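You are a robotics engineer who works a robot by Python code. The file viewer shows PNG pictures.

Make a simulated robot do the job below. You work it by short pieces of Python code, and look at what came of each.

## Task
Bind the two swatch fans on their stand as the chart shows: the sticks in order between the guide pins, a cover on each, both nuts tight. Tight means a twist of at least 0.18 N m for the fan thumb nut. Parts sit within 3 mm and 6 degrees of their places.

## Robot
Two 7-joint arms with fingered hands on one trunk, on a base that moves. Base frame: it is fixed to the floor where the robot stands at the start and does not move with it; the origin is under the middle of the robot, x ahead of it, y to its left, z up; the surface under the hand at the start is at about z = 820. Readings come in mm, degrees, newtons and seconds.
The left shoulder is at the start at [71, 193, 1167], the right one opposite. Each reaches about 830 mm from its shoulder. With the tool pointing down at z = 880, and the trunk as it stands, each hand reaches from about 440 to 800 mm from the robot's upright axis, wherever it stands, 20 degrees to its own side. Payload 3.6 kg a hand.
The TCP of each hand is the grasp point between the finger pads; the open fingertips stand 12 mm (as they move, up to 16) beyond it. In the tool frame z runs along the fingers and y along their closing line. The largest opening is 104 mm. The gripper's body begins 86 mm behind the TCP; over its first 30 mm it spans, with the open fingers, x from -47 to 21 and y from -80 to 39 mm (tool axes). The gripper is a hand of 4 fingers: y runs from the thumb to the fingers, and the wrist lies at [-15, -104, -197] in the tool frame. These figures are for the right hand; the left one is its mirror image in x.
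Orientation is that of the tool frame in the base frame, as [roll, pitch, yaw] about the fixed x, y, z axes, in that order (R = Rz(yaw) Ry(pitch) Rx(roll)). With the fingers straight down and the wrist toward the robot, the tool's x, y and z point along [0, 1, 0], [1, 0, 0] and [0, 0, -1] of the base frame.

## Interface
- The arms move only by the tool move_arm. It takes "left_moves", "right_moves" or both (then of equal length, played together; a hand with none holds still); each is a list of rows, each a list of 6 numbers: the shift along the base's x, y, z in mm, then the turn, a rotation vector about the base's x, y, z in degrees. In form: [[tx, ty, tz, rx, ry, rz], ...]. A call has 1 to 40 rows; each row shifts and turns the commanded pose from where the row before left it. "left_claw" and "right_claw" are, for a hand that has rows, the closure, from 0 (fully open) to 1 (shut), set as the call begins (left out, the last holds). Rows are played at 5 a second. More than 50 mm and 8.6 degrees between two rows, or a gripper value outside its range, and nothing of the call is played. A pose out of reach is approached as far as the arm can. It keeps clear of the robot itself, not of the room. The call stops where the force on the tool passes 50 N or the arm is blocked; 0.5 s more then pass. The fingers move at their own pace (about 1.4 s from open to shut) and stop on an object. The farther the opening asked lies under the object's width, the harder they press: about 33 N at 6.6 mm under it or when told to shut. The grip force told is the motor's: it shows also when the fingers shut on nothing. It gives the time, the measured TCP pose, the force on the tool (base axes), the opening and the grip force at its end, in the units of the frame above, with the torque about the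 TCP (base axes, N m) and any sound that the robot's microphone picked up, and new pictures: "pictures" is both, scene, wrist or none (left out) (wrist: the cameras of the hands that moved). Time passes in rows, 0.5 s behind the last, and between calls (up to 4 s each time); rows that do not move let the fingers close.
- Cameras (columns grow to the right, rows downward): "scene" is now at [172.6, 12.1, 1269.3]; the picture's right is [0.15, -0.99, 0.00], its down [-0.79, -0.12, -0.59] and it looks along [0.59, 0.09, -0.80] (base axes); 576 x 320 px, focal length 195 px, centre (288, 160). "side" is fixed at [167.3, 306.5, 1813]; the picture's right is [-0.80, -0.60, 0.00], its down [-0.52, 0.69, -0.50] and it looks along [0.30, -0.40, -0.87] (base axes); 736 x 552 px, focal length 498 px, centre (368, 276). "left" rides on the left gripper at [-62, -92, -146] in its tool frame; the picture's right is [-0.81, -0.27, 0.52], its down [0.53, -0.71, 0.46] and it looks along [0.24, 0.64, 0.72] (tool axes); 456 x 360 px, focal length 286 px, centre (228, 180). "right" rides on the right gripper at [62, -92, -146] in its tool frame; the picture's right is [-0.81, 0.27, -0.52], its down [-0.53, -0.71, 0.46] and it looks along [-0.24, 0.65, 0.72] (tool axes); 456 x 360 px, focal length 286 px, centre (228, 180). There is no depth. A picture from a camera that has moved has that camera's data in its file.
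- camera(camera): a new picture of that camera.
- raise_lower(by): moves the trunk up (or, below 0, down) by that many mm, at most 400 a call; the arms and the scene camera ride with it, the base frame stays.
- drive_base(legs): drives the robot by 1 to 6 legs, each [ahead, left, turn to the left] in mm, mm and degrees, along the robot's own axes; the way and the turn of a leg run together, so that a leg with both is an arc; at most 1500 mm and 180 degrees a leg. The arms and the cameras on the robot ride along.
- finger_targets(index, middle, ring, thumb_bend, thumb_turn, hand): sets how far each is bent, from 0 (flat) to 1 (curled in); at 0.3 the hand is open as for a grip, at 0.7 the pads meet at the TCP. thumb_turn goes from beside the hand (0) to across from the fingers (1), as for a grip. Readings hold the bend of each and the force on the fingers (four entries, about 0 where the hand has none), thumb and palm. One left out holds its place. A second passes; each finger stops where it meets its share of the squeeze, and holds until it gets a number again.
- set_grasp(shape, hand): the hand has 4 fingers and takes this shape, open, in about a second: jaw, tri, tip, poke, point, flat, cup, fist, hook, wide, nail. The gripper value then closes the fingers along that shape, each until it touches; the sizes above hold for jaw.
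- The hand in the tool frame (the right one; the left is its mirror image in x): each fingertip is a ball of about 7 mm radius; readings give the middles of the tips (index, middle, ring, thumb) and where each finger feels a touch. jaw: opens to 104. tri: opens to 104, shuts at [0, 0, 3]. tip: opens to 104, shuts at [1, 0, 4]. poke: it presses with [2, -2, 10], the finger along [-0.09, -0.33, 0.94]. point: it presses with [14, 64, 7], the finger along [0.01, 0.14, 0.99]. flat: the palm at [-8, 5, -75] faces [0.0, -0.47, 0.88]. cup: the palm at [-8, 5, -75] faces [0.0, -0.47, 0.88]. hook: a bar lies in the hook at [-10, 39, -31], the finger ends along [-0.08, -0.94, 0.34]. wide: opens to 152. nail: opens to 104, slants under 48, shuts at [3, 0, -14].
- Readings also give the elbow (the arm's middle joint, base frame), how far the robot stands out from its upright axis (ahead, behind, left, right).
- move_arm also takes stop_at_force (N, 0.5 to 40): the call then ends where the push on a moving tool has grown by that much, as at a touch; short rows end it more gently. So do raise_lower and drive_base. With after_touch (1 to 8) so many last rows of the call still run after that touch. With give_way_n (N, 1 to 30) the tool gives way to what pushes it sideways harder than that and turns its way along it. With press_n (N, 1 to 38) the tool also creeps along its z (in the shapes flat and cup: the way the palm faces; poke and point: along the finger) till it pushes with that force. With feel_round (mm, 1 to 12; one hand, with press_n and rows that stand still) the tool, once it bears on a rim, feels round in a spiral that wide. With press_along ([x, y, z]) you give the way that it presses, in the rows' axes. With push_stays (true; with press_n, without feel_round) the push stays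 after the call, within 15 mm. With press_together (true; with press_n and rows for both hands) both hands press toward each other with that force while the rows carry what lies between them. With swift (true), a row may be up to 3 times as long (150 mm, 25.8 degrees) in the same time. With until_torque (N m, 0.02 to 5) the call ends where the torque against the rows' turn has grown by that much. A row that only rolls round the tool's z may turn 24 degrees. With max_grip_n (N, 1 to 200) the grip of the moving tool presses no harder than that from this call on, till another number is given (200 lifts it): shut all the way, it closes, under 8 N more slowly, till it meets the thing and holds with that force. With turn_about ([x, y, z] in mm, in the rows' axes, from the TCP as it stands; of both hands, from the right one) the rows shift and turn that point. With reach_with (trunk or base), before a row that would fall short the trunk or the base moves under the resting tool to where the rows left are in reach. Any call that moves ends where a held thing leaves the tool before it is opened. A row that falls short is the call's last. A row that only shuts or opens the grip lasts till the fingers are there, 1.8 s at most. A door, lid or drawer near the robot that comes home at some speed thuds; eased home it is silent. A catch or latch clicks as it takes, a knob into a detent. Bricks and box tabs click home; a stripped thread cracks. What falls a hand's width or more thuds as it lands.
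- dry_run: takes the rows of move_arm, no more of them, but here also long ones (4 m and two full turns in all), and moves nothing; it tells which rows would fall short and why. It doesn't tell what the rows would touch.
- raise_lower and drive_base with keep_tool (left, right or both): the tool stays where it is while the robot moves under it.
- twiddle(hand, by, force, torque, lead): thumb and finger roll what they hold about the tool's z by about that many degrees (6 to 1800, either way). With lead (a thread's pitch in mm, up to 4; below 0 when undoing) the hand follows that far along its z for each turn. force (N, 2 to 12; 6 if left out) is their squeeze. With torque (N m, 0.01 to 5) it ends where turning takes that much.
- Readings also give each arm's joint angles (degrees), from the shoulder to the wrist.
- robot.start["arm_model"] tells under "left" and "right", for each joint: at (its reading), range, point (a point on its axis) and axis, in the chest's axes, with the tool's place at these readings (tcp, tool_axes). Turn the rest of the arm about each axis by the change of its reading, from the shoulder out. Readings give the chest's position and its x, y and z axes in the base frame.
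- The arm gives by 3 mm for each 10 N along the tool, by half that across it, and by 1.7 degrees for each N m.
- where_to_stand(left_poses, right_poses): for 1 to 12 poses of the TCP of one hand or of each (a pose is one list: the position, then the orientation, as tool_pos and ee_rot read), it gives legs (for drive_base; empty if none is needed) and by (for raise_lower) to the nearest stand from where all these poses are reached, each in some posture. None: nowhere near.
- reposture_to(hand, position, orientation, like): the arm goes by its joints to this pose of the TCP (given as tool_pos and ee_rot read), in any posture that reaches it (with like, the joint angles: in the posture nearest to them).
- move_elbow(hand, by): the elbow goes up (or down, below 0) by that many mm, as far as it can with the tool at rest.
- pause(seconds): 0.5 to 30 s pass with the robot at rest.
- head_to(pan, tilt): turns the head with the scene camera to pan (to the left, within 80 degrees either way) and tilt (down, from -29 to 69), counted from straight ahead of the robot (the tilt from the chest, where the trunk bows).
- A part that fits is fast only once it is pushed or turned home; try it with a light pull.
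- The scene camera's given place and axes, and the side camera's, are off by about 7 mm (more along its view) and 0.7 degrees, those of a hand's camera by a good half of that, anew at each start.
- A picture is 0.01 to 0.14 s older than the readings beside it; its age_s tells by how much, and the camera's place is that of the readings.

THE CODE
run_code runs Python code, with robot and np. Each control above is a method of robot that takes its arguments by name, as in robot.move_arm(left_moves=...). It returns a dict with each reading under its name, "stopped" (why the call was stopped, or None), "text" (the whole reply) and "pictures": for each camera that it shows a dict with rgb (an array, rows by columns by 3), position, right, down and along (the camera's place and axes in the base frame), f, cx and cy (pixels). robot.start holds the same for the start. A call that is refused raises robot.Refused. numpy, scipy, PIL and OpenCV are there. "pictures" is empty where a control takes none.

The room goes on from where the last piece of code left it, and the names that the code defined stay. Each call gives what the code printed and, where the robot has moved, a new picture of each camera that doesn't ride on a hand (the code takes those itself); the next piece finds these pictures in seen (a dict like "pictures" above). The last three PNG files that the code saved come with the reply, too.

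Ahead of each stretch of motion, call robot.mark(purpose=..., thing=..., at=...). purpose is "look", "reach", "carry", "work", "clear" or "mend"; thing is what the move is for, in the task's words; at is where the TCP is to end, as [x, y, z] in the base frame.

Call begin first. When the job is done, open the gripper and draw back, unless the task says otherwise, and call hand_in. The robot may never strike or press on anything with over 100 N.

Request:
begin()

```text
The code runs in /workdir/runs/start0.
t: 0.0
left_tool_pos: [479.2, 313.7, 1017.3]
left_ee_rot: [-180.0, 0.0, 90.0]
left_ft_force: [-0.4, -0.2, 0.7]
left_wrist_torque: [0.01, -0.04, 0.01]
left_width: 103.4
left_grasp_force: 0.1
left_shape: jaw
left_bend: [0.3, 0.3, 0.3, 0.3, 0.97]
left_finger forces: [0.0, 0.1, 0.0, 0.0, 0.1, 0.1]
left_fingertips: [[-6.2, 58.3, 2.6], [11.0, 58.2, 4.3], [28.7, 59.8, 0.8], [0.1, -59.6, 2.6]]
left_joint angles: [61.6, 64.1, -11.1, 123.4, 60.4, -92.5, 34.5]
left_elbow: [169.9, 470.8, 1064.3]
right_tool_pos: [534.2, -127.1, 1066.5]
right_ee_rot: [-180.0, 0.0, 90.0]
right_ft_force: [0.3, 0.4, 0.0]
right_wrist_torque: [0.01, 0.0, 0.0]
right_width: 103.5
right_grasp_force: 0.1
right_shape: jaw
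right_bend: [0.3, 0.3, 0.3, 0.3, 0.97]
right_finger forces: [0.0, 0.0, 0.1, 0.0, 0.0, 0.0]
right_fingertips: [[6.2, 57.3, 2.3], [-11.1, 59.6, 4.3], [-28.2, 58.9, 0.0], [-0.4, -59.7, 2.6]]
right_joint angles: [104.5, 39.2, -53.8, 114.0, -124.9, 102.9, -121.8]
right_elbow: [321.5, -371.0, 1121.6]
trunk travel left (down, up): [-400.0, 136.0]
robot x, y, heading: [0.6, 0.5, -0.0]
stands out: [611.0, 260.0, 549.0, 446.0]
chest position: [52.7, -0.2, 1176.8]
chest axes: [[0.8808, 0.0, -0.4734], [0.0, 1.0, 0.0], [0.4734, 0.0, 0.8808]]
head pan, tilt: [8.9, 53.5]
at 0 s; pictures: scene, side
```

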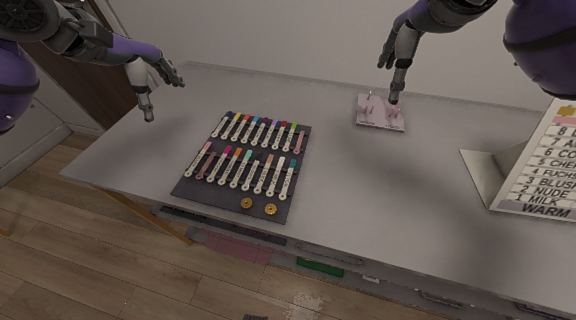

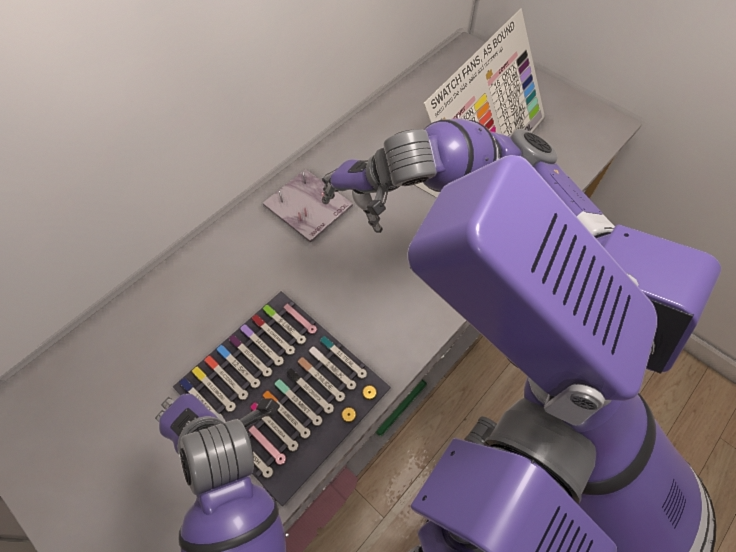

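```python
import numpy as np, cv2, os
from PIL import Image
print(robot.start.keys())
print(robot.start.get('arm_model'))
def save(p,name,scale=2,crop=None):
    im=p['rgb'] if isinstance(p,dict) else p
    if crop is not None:
        x0,y0,x1,y1=crop; im=im[y0:y1,x0:x1]
    im=cv2.resize(im,None,fx=scale,fy=scale,interpolation=cv2.INTER_CUBIC)
    Image.fromarray(im).save(name)
P={}
for c in ['scene','side','left','right']:
    r=robot.camera(camera=c)
    P[c]=r['pictures'][c]
    print(c,{k:v for k,v in P[c].items() if k!='rgb'})
save(P['scene'],'scene0.png',3)
save(P['left'],'left0.png',3)
save(P['right'],'right0.png',3)
print(os.getcwd())
```

```text
dict_keys(['stopped', 'text', 't', 'left_tool_pos', 'left_ee_rot', 'left_ft_force', 'left_wrist_torque', 'left_width', 'left_grasp_force', 'left_shape', 'left_bend', 'left_finger forces', 'left_fingertips', 'left_joint angles', 'left_elbow', 'right_tool_pos', 'right_ee_rot', 'right_ft_force', 'right_wrist_torque', 'right_width', 'right_grasp_force', 'right_shape', 'right_bend', 'right_finger forces', 'right_fingertips', 'right_joint angles', 'right_elbow', 'trunk travel left (down, up)', 'robot x, y, heading', 'stands out', 'chest position', 'chest axes', 'head pan, tilt', 'pictures', 'arm_model'])
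{'left': {'at': [61.62, 64.07, -11.1, 123.42, 60.38, -92.53, 34.5], 'range': [[-66.0, 170.0], [-23.0, 147.0], [-147.0, 147.0], [2.0, 144.0], [-164.0, 164.0], [-115.0, 115.0], [-172.0, 172.0]], 'point': [[20.0, 124.6, 0.0], [20.0, 192.6, 0.0], [56.0, 276.8, -19.5], [158.1, 470.7, -42.1], [205.5, 439.1, 36.0], [265.1, 328.4, 186.1], [315.0, 328.4, 163.1]], 'axis': [[0.0, -1.0, 0.0], [0.4754, 0.0, 0.8798], [-0.3848, -0.8993, 0.2079], [0.6849, -0.4292, -0.5889], [-0.3045, 0.5656, -0.7664], [-0.237, -0.8243, -0.5142], [-0.9082, 0.0, 0.4186]], 'slides': [False, False, False, False, False, False, False], 'tcp': [450.5, 313.4, 61.8], 'tool_axes': [[-0.0001, 1.0, -0.0002], [0.8808, 0.0001, 0.4734], [0.4734, -0.0002, -0.8808]]}, 'right': {'at': [104.47, 39.22, -53.82, 114.05, -124.91, 102.94, -121.76], 'range': [[-66.0, 170.0], [-23.0, 147.0], [-147.0, 147.0], [2.0, 144.0], [-164.0, 164.0], [-115.0, 115.0], [-172.0, 172.0]], 'point': [[20.0, -124.6, 0.0], [20.0, -192.6, 0.0], [90.2, -251.8, 18.1], [264.2, -371.7, 80.8], [289.3, -304.7, 145.8], [291.4, -142.4, 255.4], [341.4, -142.4, 232.4]], 'axis': [[0.0, -1.0, 0.0], [0.2499, 0.0, -0.9683], [0.7501, -0.6323, 0.1936], [-0.5631, -0.4573, 0.6883], [0.0109, 0.8287, 0.5595], [-0.3554, 0.5263, -0.7725], [0.9085, 0.0, -0.4179]], 'slides': [False, False, False, False, False, False, False], 'tcp': [476.9, -127.4, 131.2], 'tool_axes': [[-0.0001, 1.0, -0.0002], [0.8805, 0.0002, 0.474], [0.474, -0.0001, -0.8805]]}}
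scene {'position': array([ 172.6,   12.1, 1269.3]), 'right': array([ 0.1543, -0.988 ,  0.    ]), 'down': array([-0.7943, -0.1241, -0.5948]), 'along': array([ 0.5876,  0.0918, -0.8039]), 'f': 195.3, 'cx': 288.0, 'cy': 160.0, 'age_s': 0.097}
side {'position': array([ 167.3,  306.5, 1813. ]), 'right': array([-0.8013, -0.5983,  0.    ]), 'down': array([-0.5186,  0.6946, -0.4986]), 'along': array([ 0.2983, -0.3995, -0.8669]), 'f': 498.0, 'cx': 368.0, 'cy': 276.0, 'age_s': 0.096}
left {'position': array([ 386.9,  250.5, 1163.6]), 'right': array([-0.2761, -0.8094, -0.5182]), 'down': array([-0.7136,  0.5338, -0.4536]), 'along': array([ 0.6437,  0.2445, -0.7251]), 'f': 286.4, 'cx': 228.0, 'cy': 180.0, 'age_s': 0.104}
right {'position': array([ 441.8,  -65.5, 1211.5]), 'right': array([ 0.275, -0.81 ,  0.518]), 'down': array([-0.7135, -0.5331, -0.4547]), 'along': array([ 0.6444, -0.2445, -0.7245]), 'f': 286.4, 'cx': 228.0, 'cy': 180.0, 'age_s': 0.09}
/workdir/runs/start0
at 0 s; pictures: scene0.png, left0.png, right0.png
```

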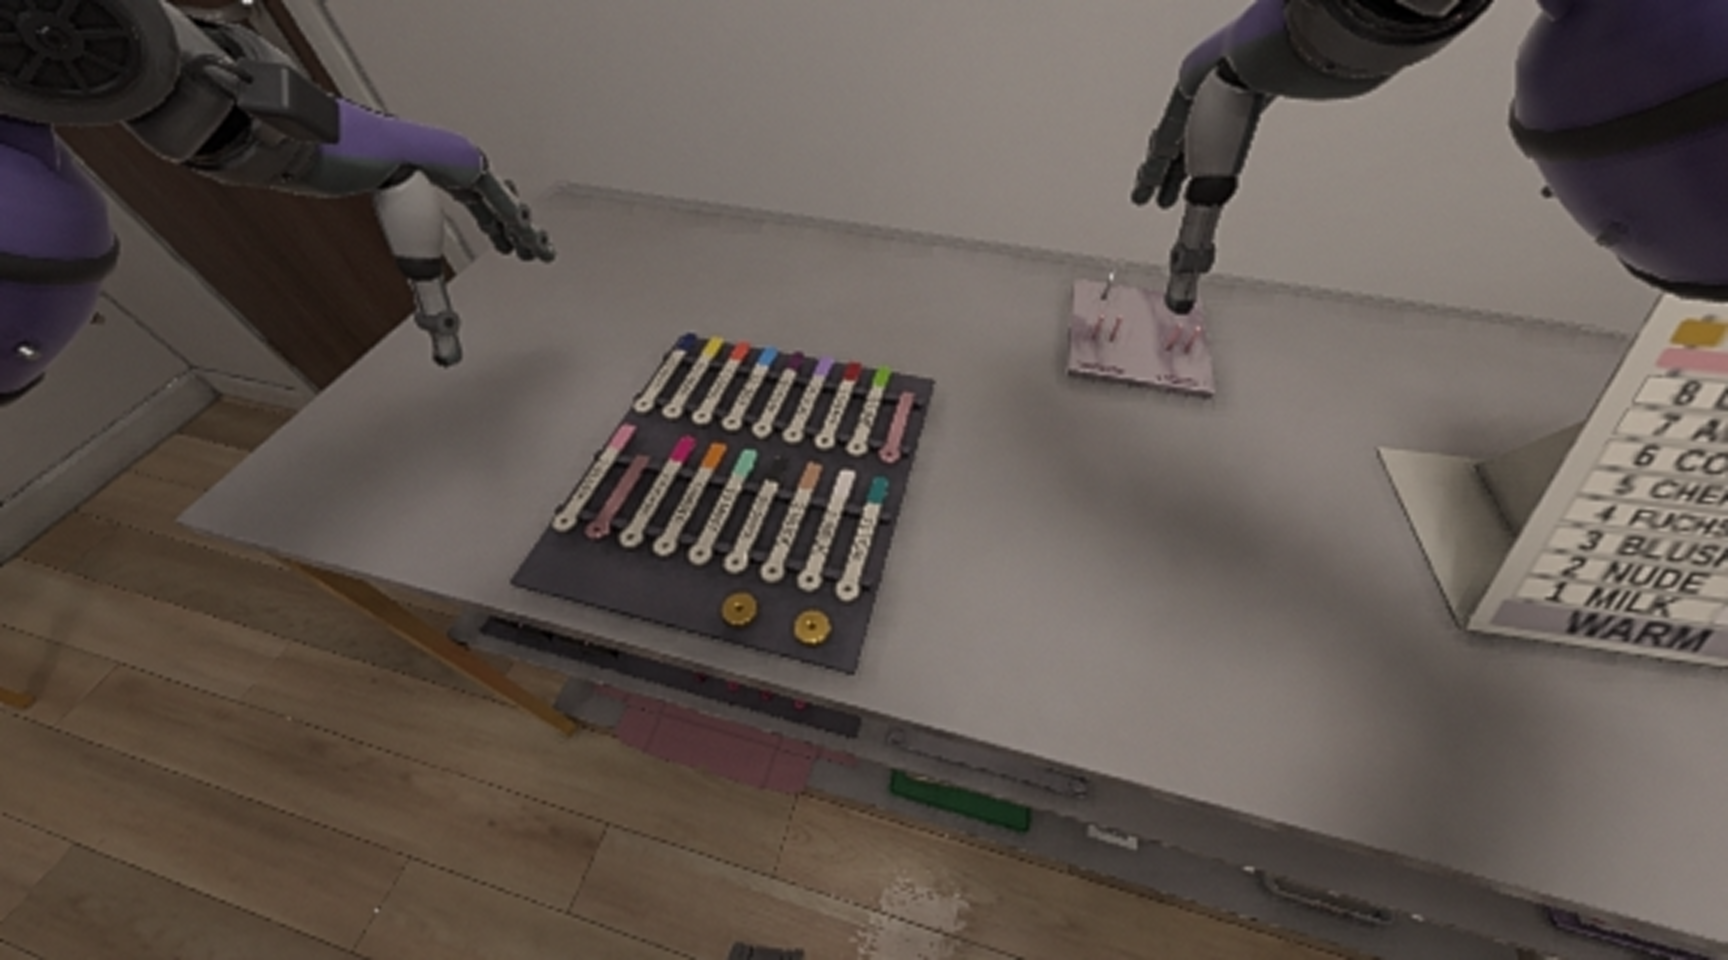

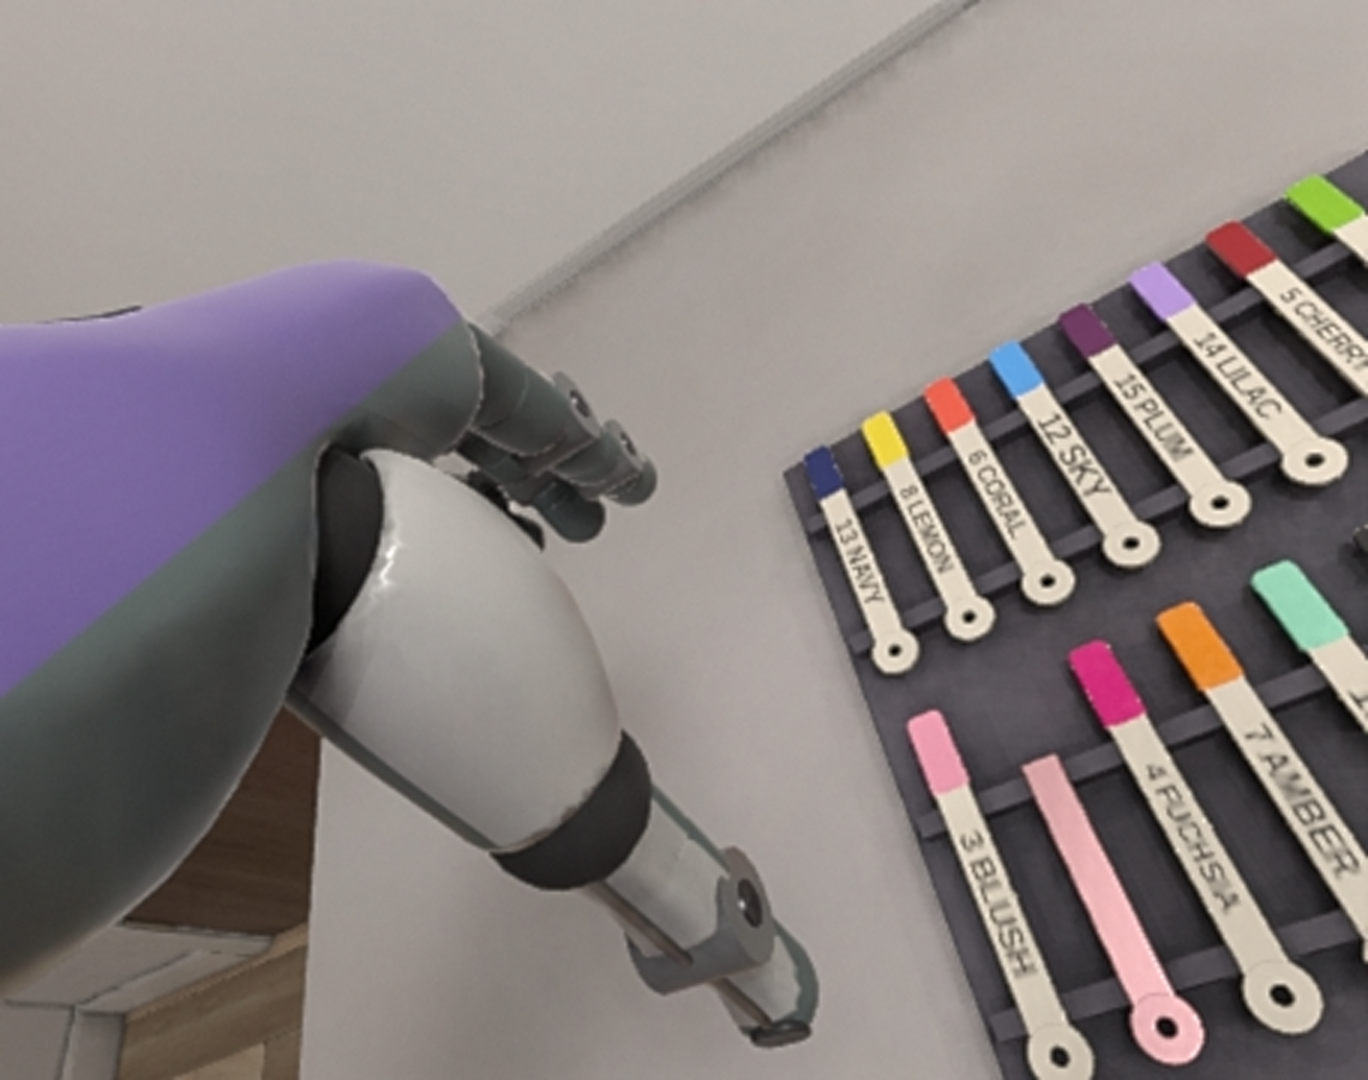

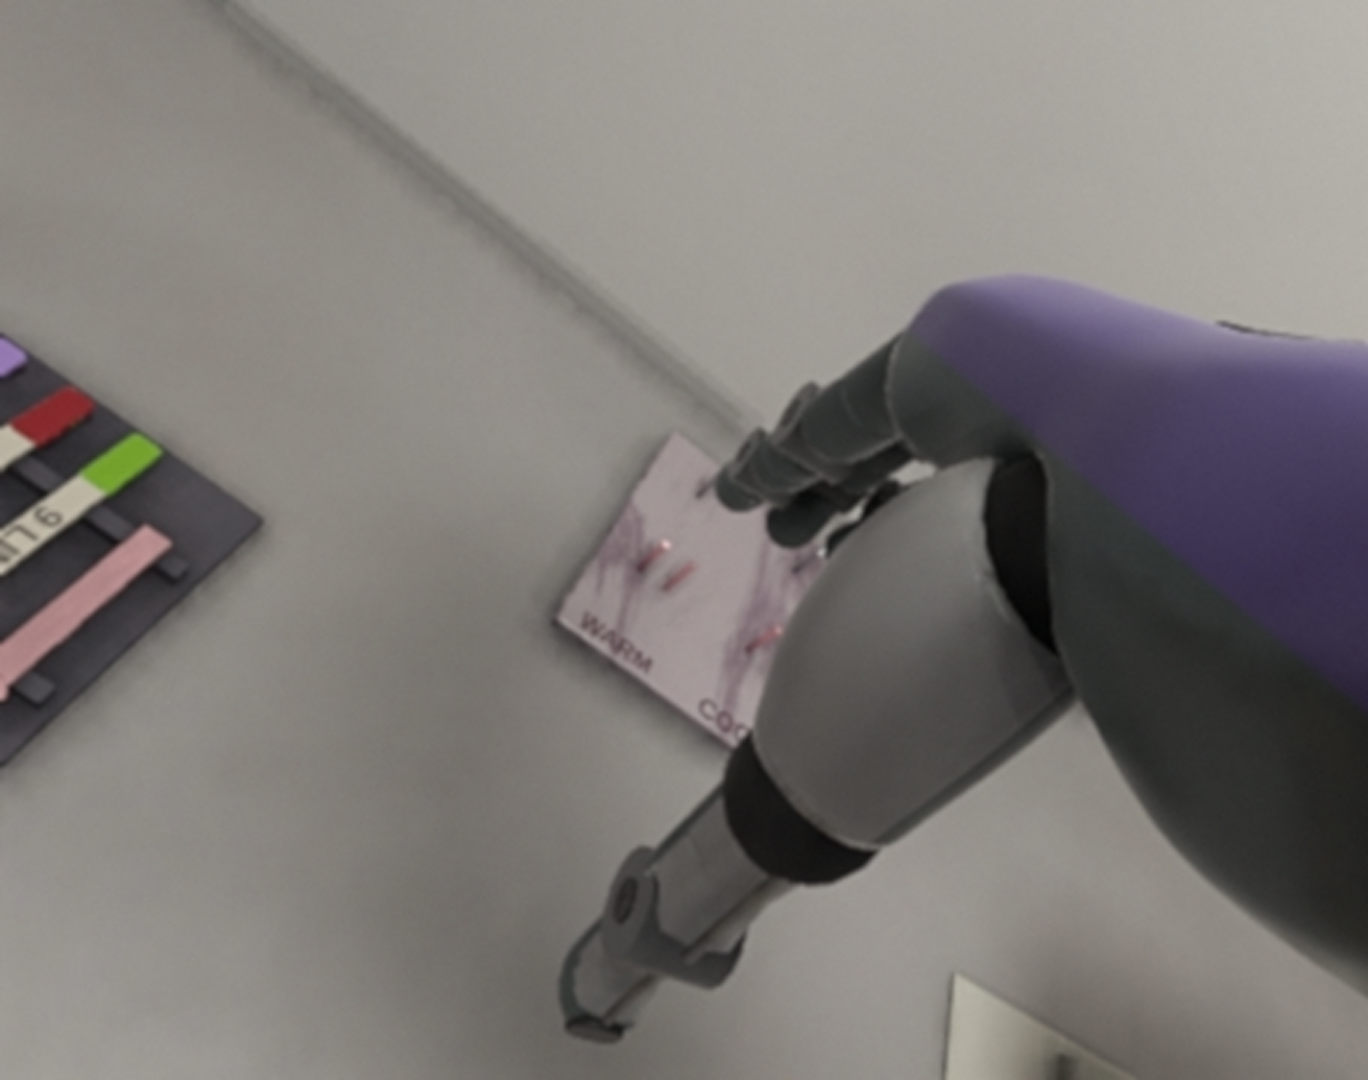

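```python
def avgpic(c,n=8):
    ims=[];p=None
    for i in range(n):
        p=robot.camera(camera=c)['pictures'][c]; ims.append(p['rgb'].astype(np.float32))
    q=dict(p); q['rgb']=np.clip(np.mean(ims,0)+.5,0,255).astype(np.uint8); q['f32']=np.mean(ims,0)
    print(c,'noise',np.std(ims,0).mean())
    return q
for c in ['scene','side','left','right']:
    P[c]=avgpic(c,6)
save(P['side'],'side_chart.png',8,(410,0,570,150))
save(P['side'],'side_mat.png',6,(160,280,400,510))
save(P['side'],'side_stand.png',12,(250,155,370,255))
```

```text
scene noise 0.66311204
side noise 0.67495626
left noise 5.929798
right noise 3.8243566
at 0 s; pictures: side_chart.png, side_mat.png, side_stand.png
```

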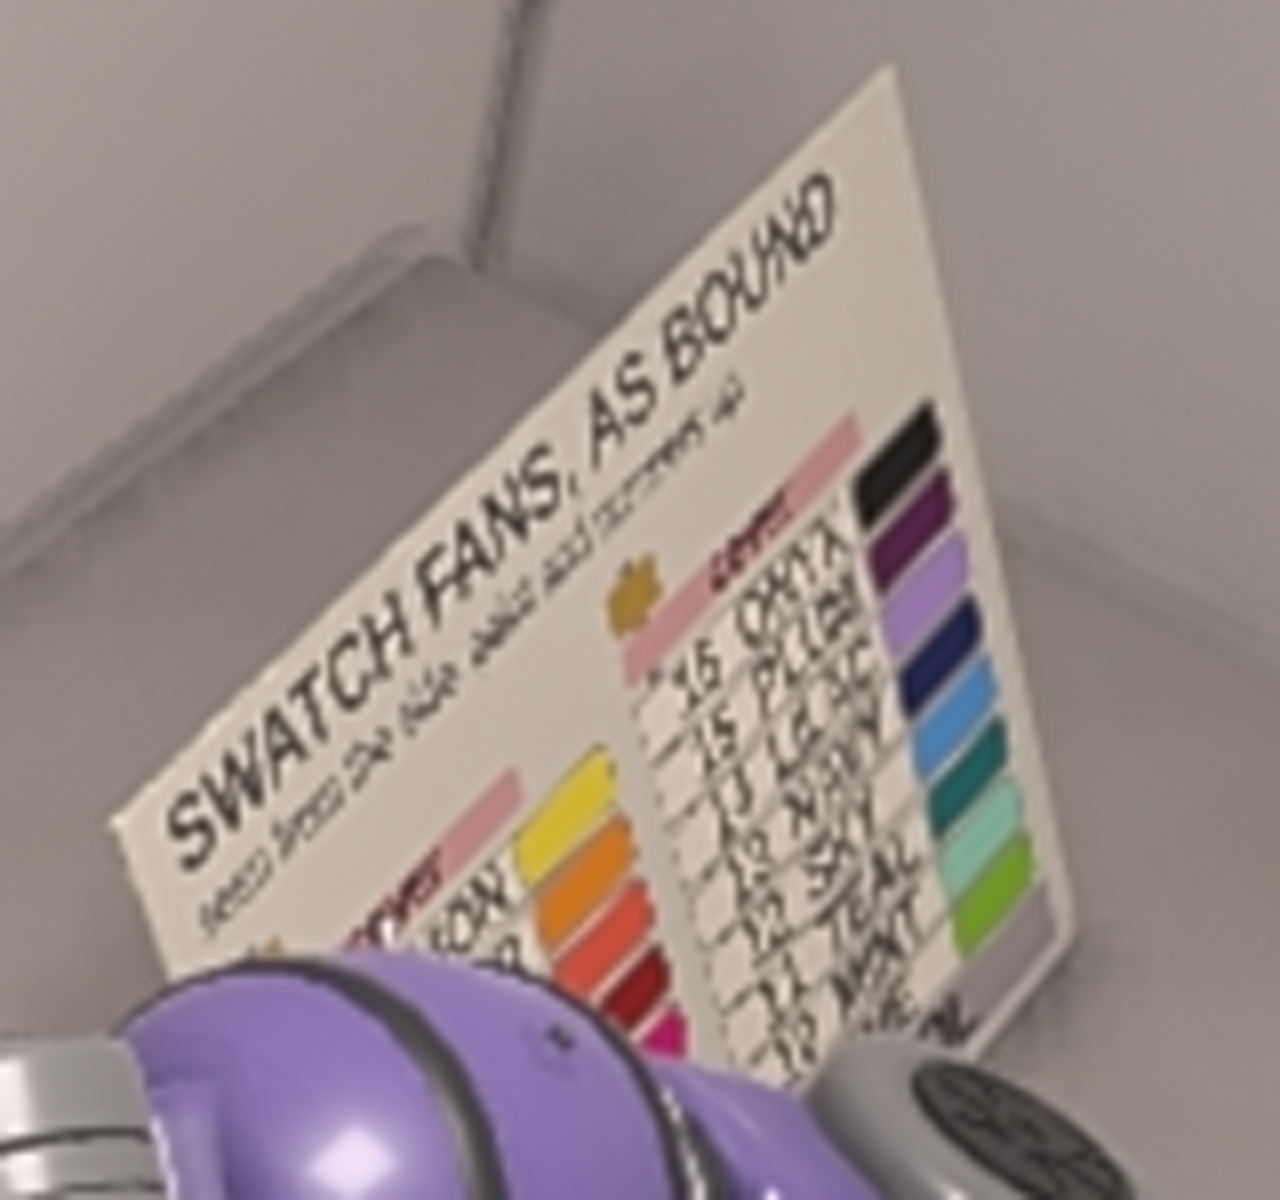

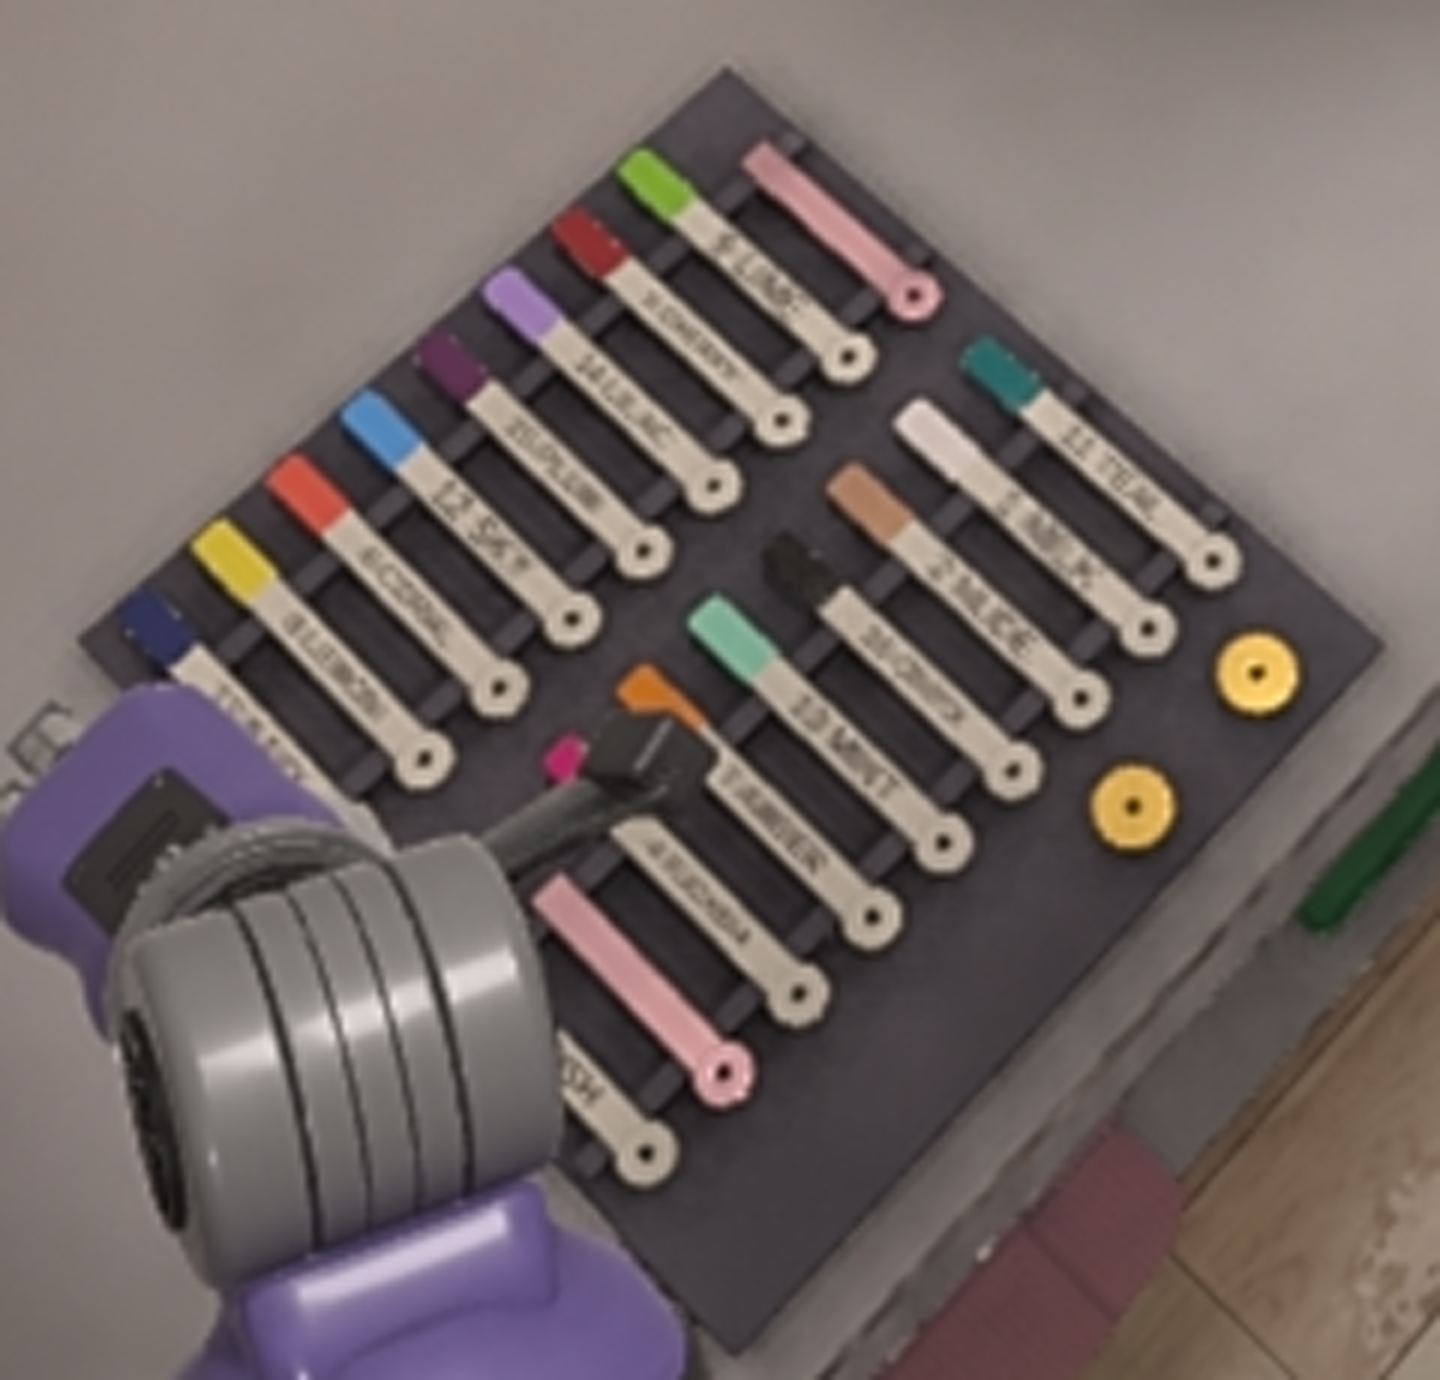

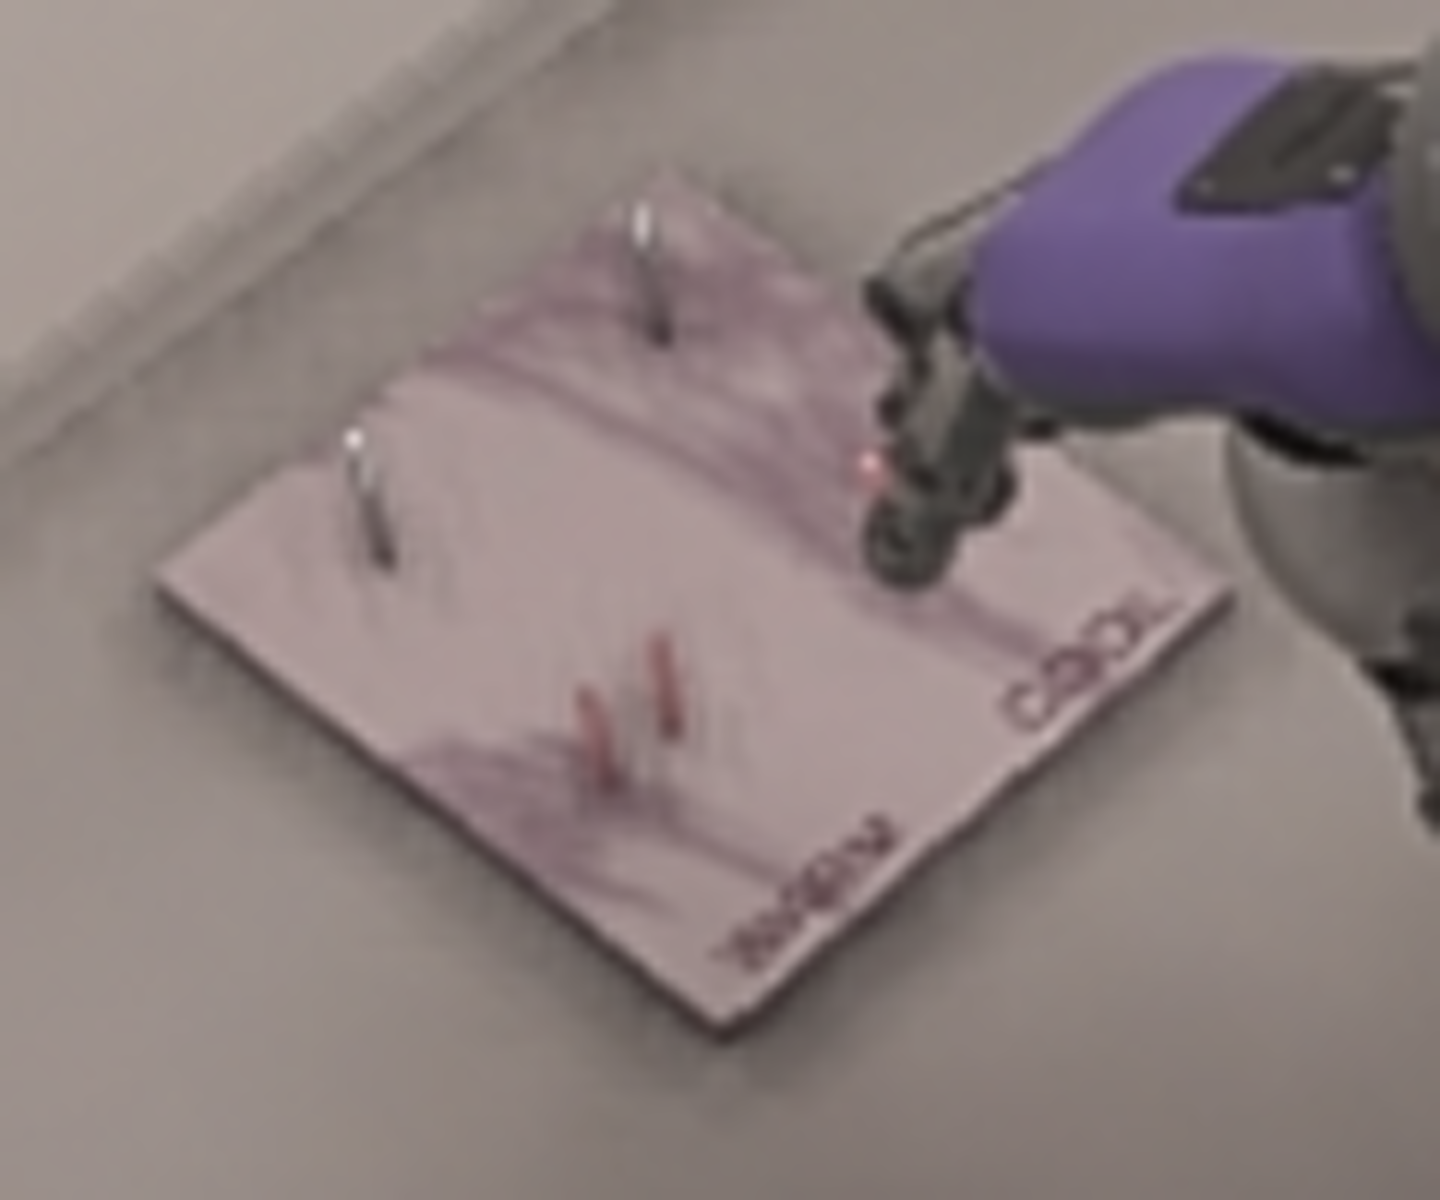

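```python
ims=[robot.camera(camera='left')['pictures']['left'] for i in range(4)]
for p in ims: print(p['rgb'].mean((0,1)),p['position'],p['age_s'])
d=np.abs(ims[0]['rgb'].astype(float)-ims[1]['rgb'].astype(float))
print(d.mean())
save(np.vstack([np.hstack([ims[0]['rgb'],ims[1]['rgb']]),np.hstack([ims[2]['rgb'],ims[3]['rgb']])]),'l4.png',2)
save(P['scene'],'scene_chart.png',6,(440,70,576,240))
save(P['scene'],'scene_stand.png',14,(345,80,420,140))
print(robot.start['text'])
print([m for m in dir(robot) if not m.startswith('_')])
```

```text
[137.29466374 129.15553119 128.21184211] [ 386.9  250.5 1163.6] 0.104
[136.39826998 128.30762061 127.3696211 ] [ 386.9  250.5 1163.6] 0.104
[144.01022783 135.55179094 134.55830288] [ 386.9  250.5 1163.6] 0.104
[139.54198952 131.28742081 130.32856969] [ 386.9  250.5 1163.6] 0.104
1.1567373294346979
t: 0.0
left_tool_pos: [479.2, 313.7, 1017.3]
left_ee_rot: [-180.0, 0.0, 90.0]
left_ft_force: [-0.4, -0.2, 0.7]
left_wrist_torque: [0.01, -0.04, 0.01]
left_width: 103.4
left_grasp_force: 0.1
left_shape: jaw
left_bend: [0.3, 0.3, 0.3, 0.3, 0.97]
left_finger forces: [0.0, 0.1, 0.0, 0.0, 0.1, 0.1]
left_fingertips: [[-6.2, 58.3, 2.6], [11.0, 58.2, 4.3], [28.7, 59.8, 0.8], [0.1, -59.6, 2.6]]
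left_joint angles: [61.6, 64.1, -11.1, 123.4, 60.4, -92.5, 34.5]
left_elbow: [169.9, 470.8, 1064.3]
right_tool_pos: [534.2, -127.1, 1066.5]
right_ee_rot: [-180.0, 0.0, 90.0]
right_ft_force: [0.3, 0.4, 0.0]
right_wrist_torque: [0.01, 0.0, 0.0]
right_width: 103.5
right_grasp_force: 0.1
right_shape: jaw
right_bend: [0.3, 0.3, 0.3, 0.3, 0.97]
right_finger forces: [0.0, 0.0, 0.1, 0.0, 0.0, 0.0]
right_fingertips: [[6.2, 57.3, 2.3], [-11.1, 59.6, 4.3], [-28.2, 58.9, 0.0], [-0.4, -59.7, 2.6]]
right_joint angles: [104.5, 39.2, -53.8, 114.0, -124.9, 102.9, -121.8]
right_elbow: [321.5, -371.0, 1121.6]
trunk travel left (down, up): [-400.0, 136.0]
robot x, y, heading: [0.6, 0.5, -0.0]
stands out: [611.0, 260.0, 549.0, 446.0]
chest position: [52.7, -0.2, 1176.8]
chest axes: [[0.8808, 0.0, -0.4734], [0.0, 1.0, 0.0], [0.4734, 0.0, 0.8808]]
head pan, tilt: [8.9, 53.5]
['Refused', 'start']
at 0 s; pictures: l4.png, scene_chart.png, scene_stand.png
```

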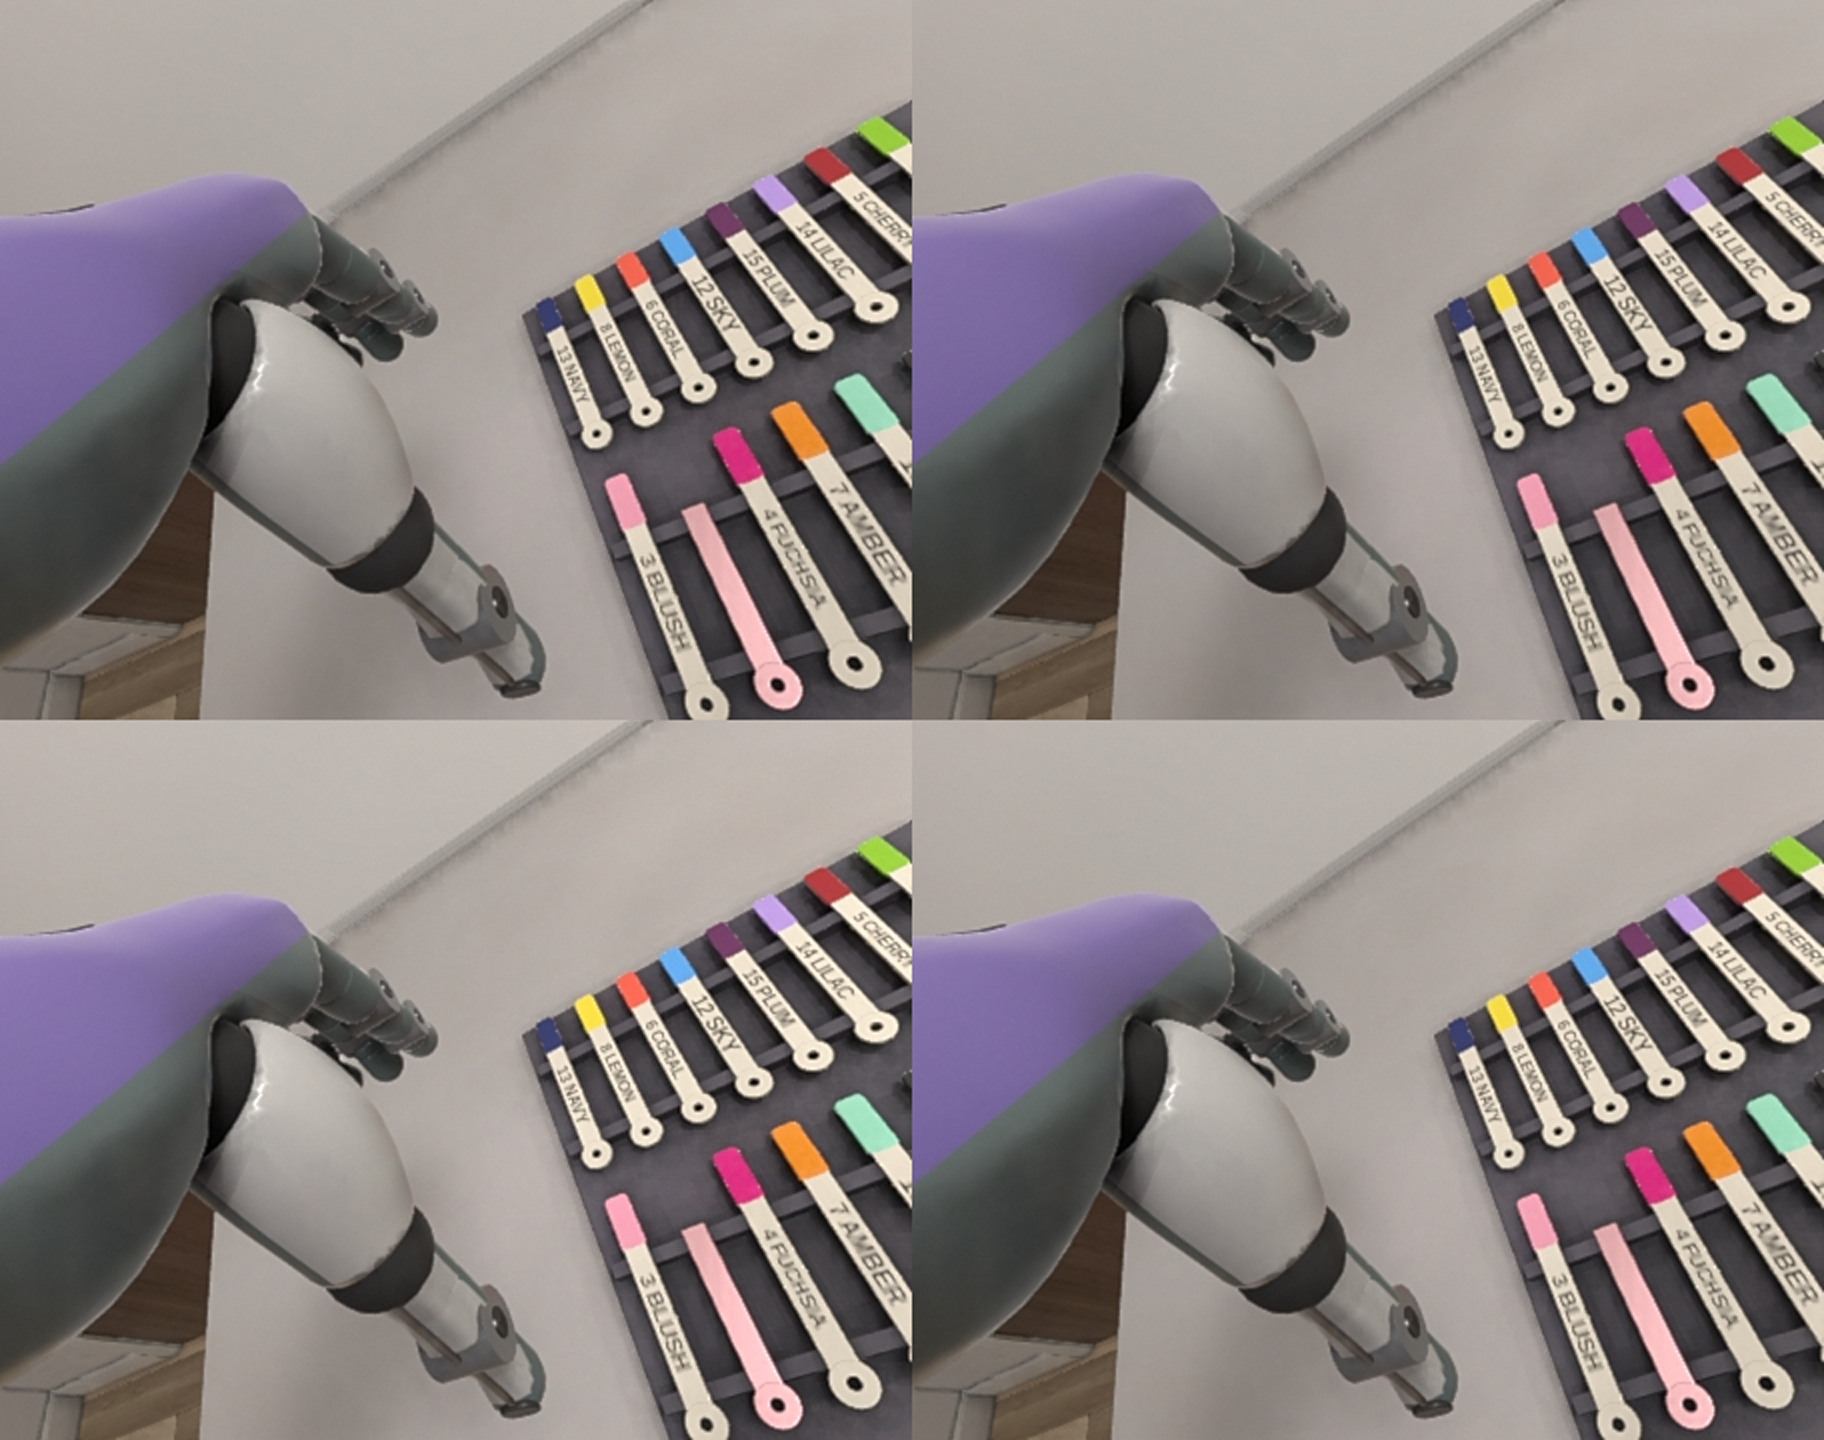

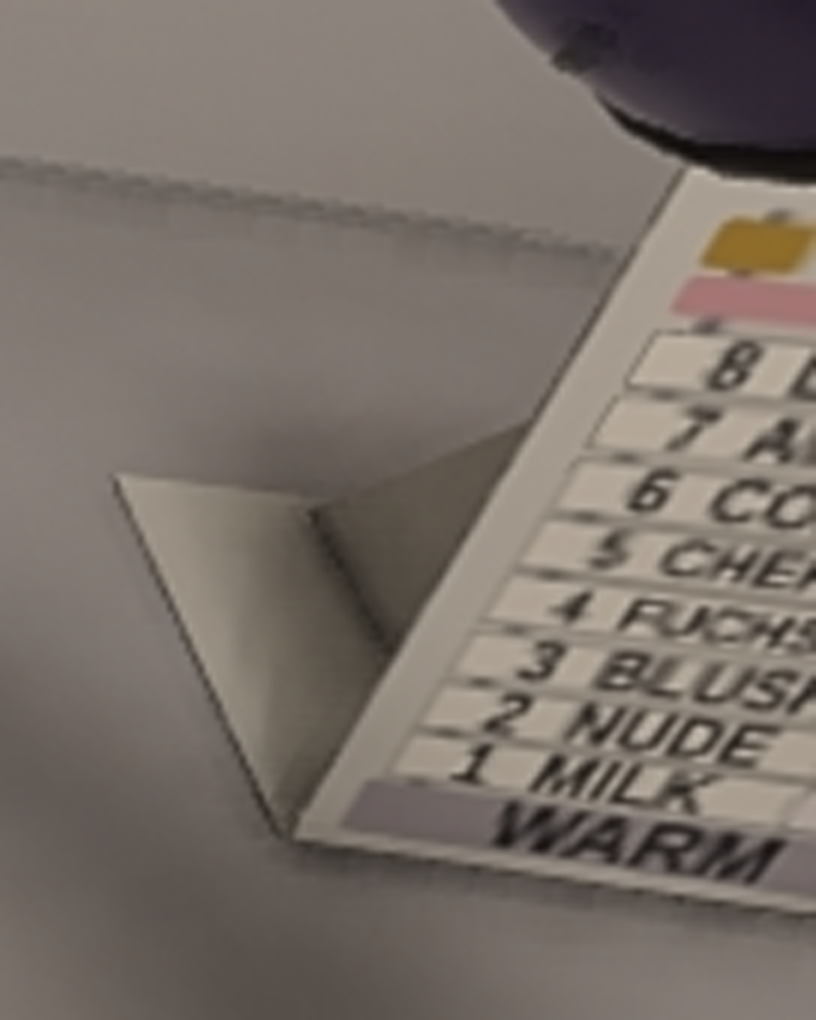

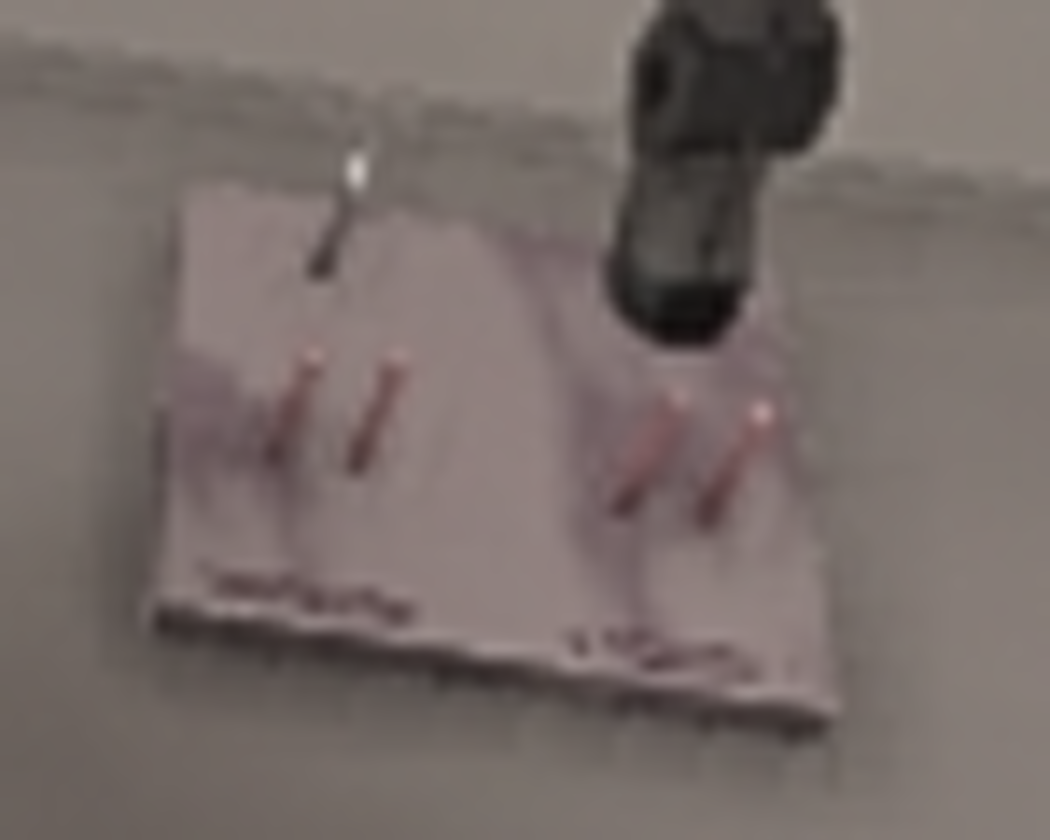

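```python
from scipy.spatial.transform import Rotation as Rot
from scipy.optimize import least_squares
np.set_printoptions(precision=2,suppress=True,linewidth=160)
def camR(p): 
    M=np.array([p['right'],p['down'],p['along']]).T
    U,S,Vt=np.linalg.svd(M); return U@Vt
def ray(p,uv):
    d=camR(p)@np.array([(uv[0]-p['cx'])/p['f'],(uv[1]-p['cy'])/p['f'],1.]); return d/np.linalg.norm(d)
def proj(p,X):
    X=np.atleast_2d(X); c=(X-p['position'])@camR(p)
    return np.squeeze(np.stack([p['cx']+p['f']*c[:,0]/c[:,2],p['cy']+p['f']*c[:,1]/c[:,2]],1))
def onz(p,uv,z):
    d=ray(p,uv); return p['position']+d*(z-p['position'][2])/d[2]
def tri(obs):
    A=np.zeros((3,3));b=np.zeros(3)
    for p,uv in obs:
        d=ray(p,uv); M=np.eye(3)-np.outer(d,d); A+=M; b+=M@p['position']
    return np.linalg.solve(A,b)
def gray(p): 
    return (p['f32'] if 'f32' in p else p['rgb'].astype(np.float32)).mean(2)
def darkc(p,uv,r=2.0,it=4):
    g=gray(p); S=8
    u,v=uv
    for k in range(it):
        x0,y0=int(u)-8,int(v)-8
        pt=cv2.getRectSubPix(g,(17,17),(x0+8,y0+8))
        pt=cv2.resize(pt,None,fx=S,fy=S,interpolation=cv2.INTER_CUBIC)
        yy,xx=np.mgrid[0:17*S,0:17*S]; xx=(xx+.5)/S+x0; yy=(yy+.5)/S+y0
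        m=(xx-u)**2+(yy-v)**2<r*r
        hi=np.percentile(pt[m],85); lo=pt[m].min()
        w=np.clip(lo+(hi-lo)*0.7-pt,0,None)*m
        u,v=(w*xx).sum()/w.sum(),(w*yy).sum()/w.sum()
    return np.array([u,v])
far=['navy','lemon','coral','sky','plum','lilac','cherry','lime','cover2']
near=['blush','cover1','fuchsia','amber','mint','onyx','nude','milk','teal']
sd=dict(zip(far[1:]+near+['nutA','nutB'],[(424,760),(499,688),(571,619),(642,551),(713,486),(781,420),(847,357),(913,295),(646,1154),(723,1072),(798,993),(871,917),(943,843),(1013,771),(1081,699),(1147,629),(1212,561),(1132,807),(1257,673)]))
lf=dict(zip(far[:6]+near[:3],[(894,651),(969,617),(1047,581),(1131,543),(1220,502),(1314,460),(1060,1057),(1167,1027),(1282,995)]))
sc=dict(zip(far+near+['nutA','nutB'],[(643,405),(673,410),(703,416),(733,422),(763,429),(794,435),(825,441),(857,447),(889,455),(565,521),(598,529),(631,537),(665,546),(700,554),(736,562),(772,571),(809,580),(847,588),(739,609),(812,627)]))
O={'side':{k:darkc(P['side'],(v[0]/6+160,v[1]/6+280),2.5) for k,v in sd.items()},
   'left':{k:darkc(P['left'],(v[0]/3,v[1]/3),5) for k,v in lf.items()},
   'scene':{k:darkc(P['scene'],(v[0]/3,v[1]/3),1.8) for k,v in sc.items()}}
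for k in far+near+['nutA','nutB']:
    obs=[(P[c],O[c][k]) for c in O if k in O[c]]
    X=tri(obs); print(k,X,[np.round(proj(p,X)-uv,1) for p,uv in obs], [onz(p,uv,832)[:2] for p,uv in obs])
```

```text
navy [553.35 294.   839.38] [array([0.1, 4.9]), array([ 1.3, -1.5])] [array([563.1 , 292.21]), array([553.25, 300.46])]
lemon [540.95 257.75 849.67] [array([-2.1, -0.3]), array([4.5, 5.9]), array([ 0.7, -1.6])] [array([544.15, 254.78]), array([559.41, 258.93]), array([549.72, 267.97])]
coral [537.68 226.6  850.01] [array([-2.1, -0.2]), array([4.8, 5.8]), array([ 0.8, -1.5])] [array([541.03, 222.83]), array([555.84, 225.66]), array([546.84, 236.15])]
sky [534.62 195.46 849.74] [array([-2.1, -0.1]), array([5. , 5.9]), array([ 0.9, -1.5])] [array([537.79, 191.  ]), array([552.33, 192.38]), array([543.55, 203.99])]
plum [531.78 164.15 849.03] [array([-2.1,  0. ]), array([5.3, 5.8]), array([ 0.9, -1.5])] [array([534.78, 158.96]), array([548.67, 159.18]), array([540.09, 171.59])]
lilac [528.47 133.   848.92] [array([-2.2,  0. ]), array([5.7, 5.8]), array([ 1. , -1.4])] [array([531.22, 127.15]), array([545.02, 126.06]), array([536.81, 139.53])]
cherry [518.49 101.38 853.17] [array([0.1, 1.2]), array([ 0.6, -0.5])] [array([528.12,  95.02]), array([533.72, 107.39])]
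lime [515.47  70.36 853.31] [array([0.1, 1.2]), array([ 0.7, -0.6])] [array([525.12,  63.07]), array([530.59,  75.04])]
cover2 [512.03  39.47 853.24] [array([0. , 1.4]), array([ 0.8, -0.6])] [array([521.76,  31.09]), array([526.64,  42.97])]
blush [404.01 305.22 843.66] [array([-2.9,  0.2]), array([5.1, 8.7]), array([ 1.8, -0.9])] [array([402.81, 301.65]), array([412.22, 307.82]), array([406.91, 316.57])]
cover1 [400.52 273.58 843.72] [array([-2.8,  0.3]), array([5.7, 9.2]), array([ 1.9, -1. ])] [array([399.48, 269.53]), array([408.66, 274.62]), array([403.14, 284.53])]
fuchsia [397.36 241.89 844.34] [array([-2.8,  0.3]), array([6.2, 9.1]), array([ 1.9, -0.9])] [array([396.38, 237.48]), array([405.17, 241.52]), array([400.53, 252.42])]
amber [386.65 208.3  854.9 ] [array([0.3, 0.6]), array([ 0.3, -0.4])] [array([393.09, 205.37]), array([397.16, 219.56])]
mint [383.15 177.56 856.24] [array([0.3, 0.7]), array([ 0.4, -0.4])] [array([389.87, 173.63]), array([394.12, 187.75])]
onyx [379.66 146.83 856.88] [array([0.3, 0.7]), array([ 0.4, -0.5])] [array([386.47, 141.94]), array([390.71, 155.52])]
nude [376.49 115.68 857.63] [array([0.3, 0.8]), array([ 0.4, -0.5])] [array([383.52, 109.68]), array([387.6 , 122.82])]
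milk [372.8   84.92 859.44] [array([0.3, 0.8]), array([ 0.5, -0.6])] [array([380.21,  77.53]), array([384.51,  90.63])]
teal [369.39  54.25 859.88] [array([0.3, 0.9]), array([ 0.5, -0.6])] [array([376.91,  45.66]), array([380.97,  58.14])]
nutA [341.81 132.72 856.78] [array([0.3, 0.7]), array([ 0.4, -0.5])] [array([347.71, 127.54]), array([350.47, 140.5 ])]
nutB [335.49  75.17 859.19] [array([0.3, 0.7]), array([ 0.4, -0.6])] [array([341.69,  67.75]), array([344.74,  80.03])]
at 0 s; pictures: none, as the robot has not moved
```

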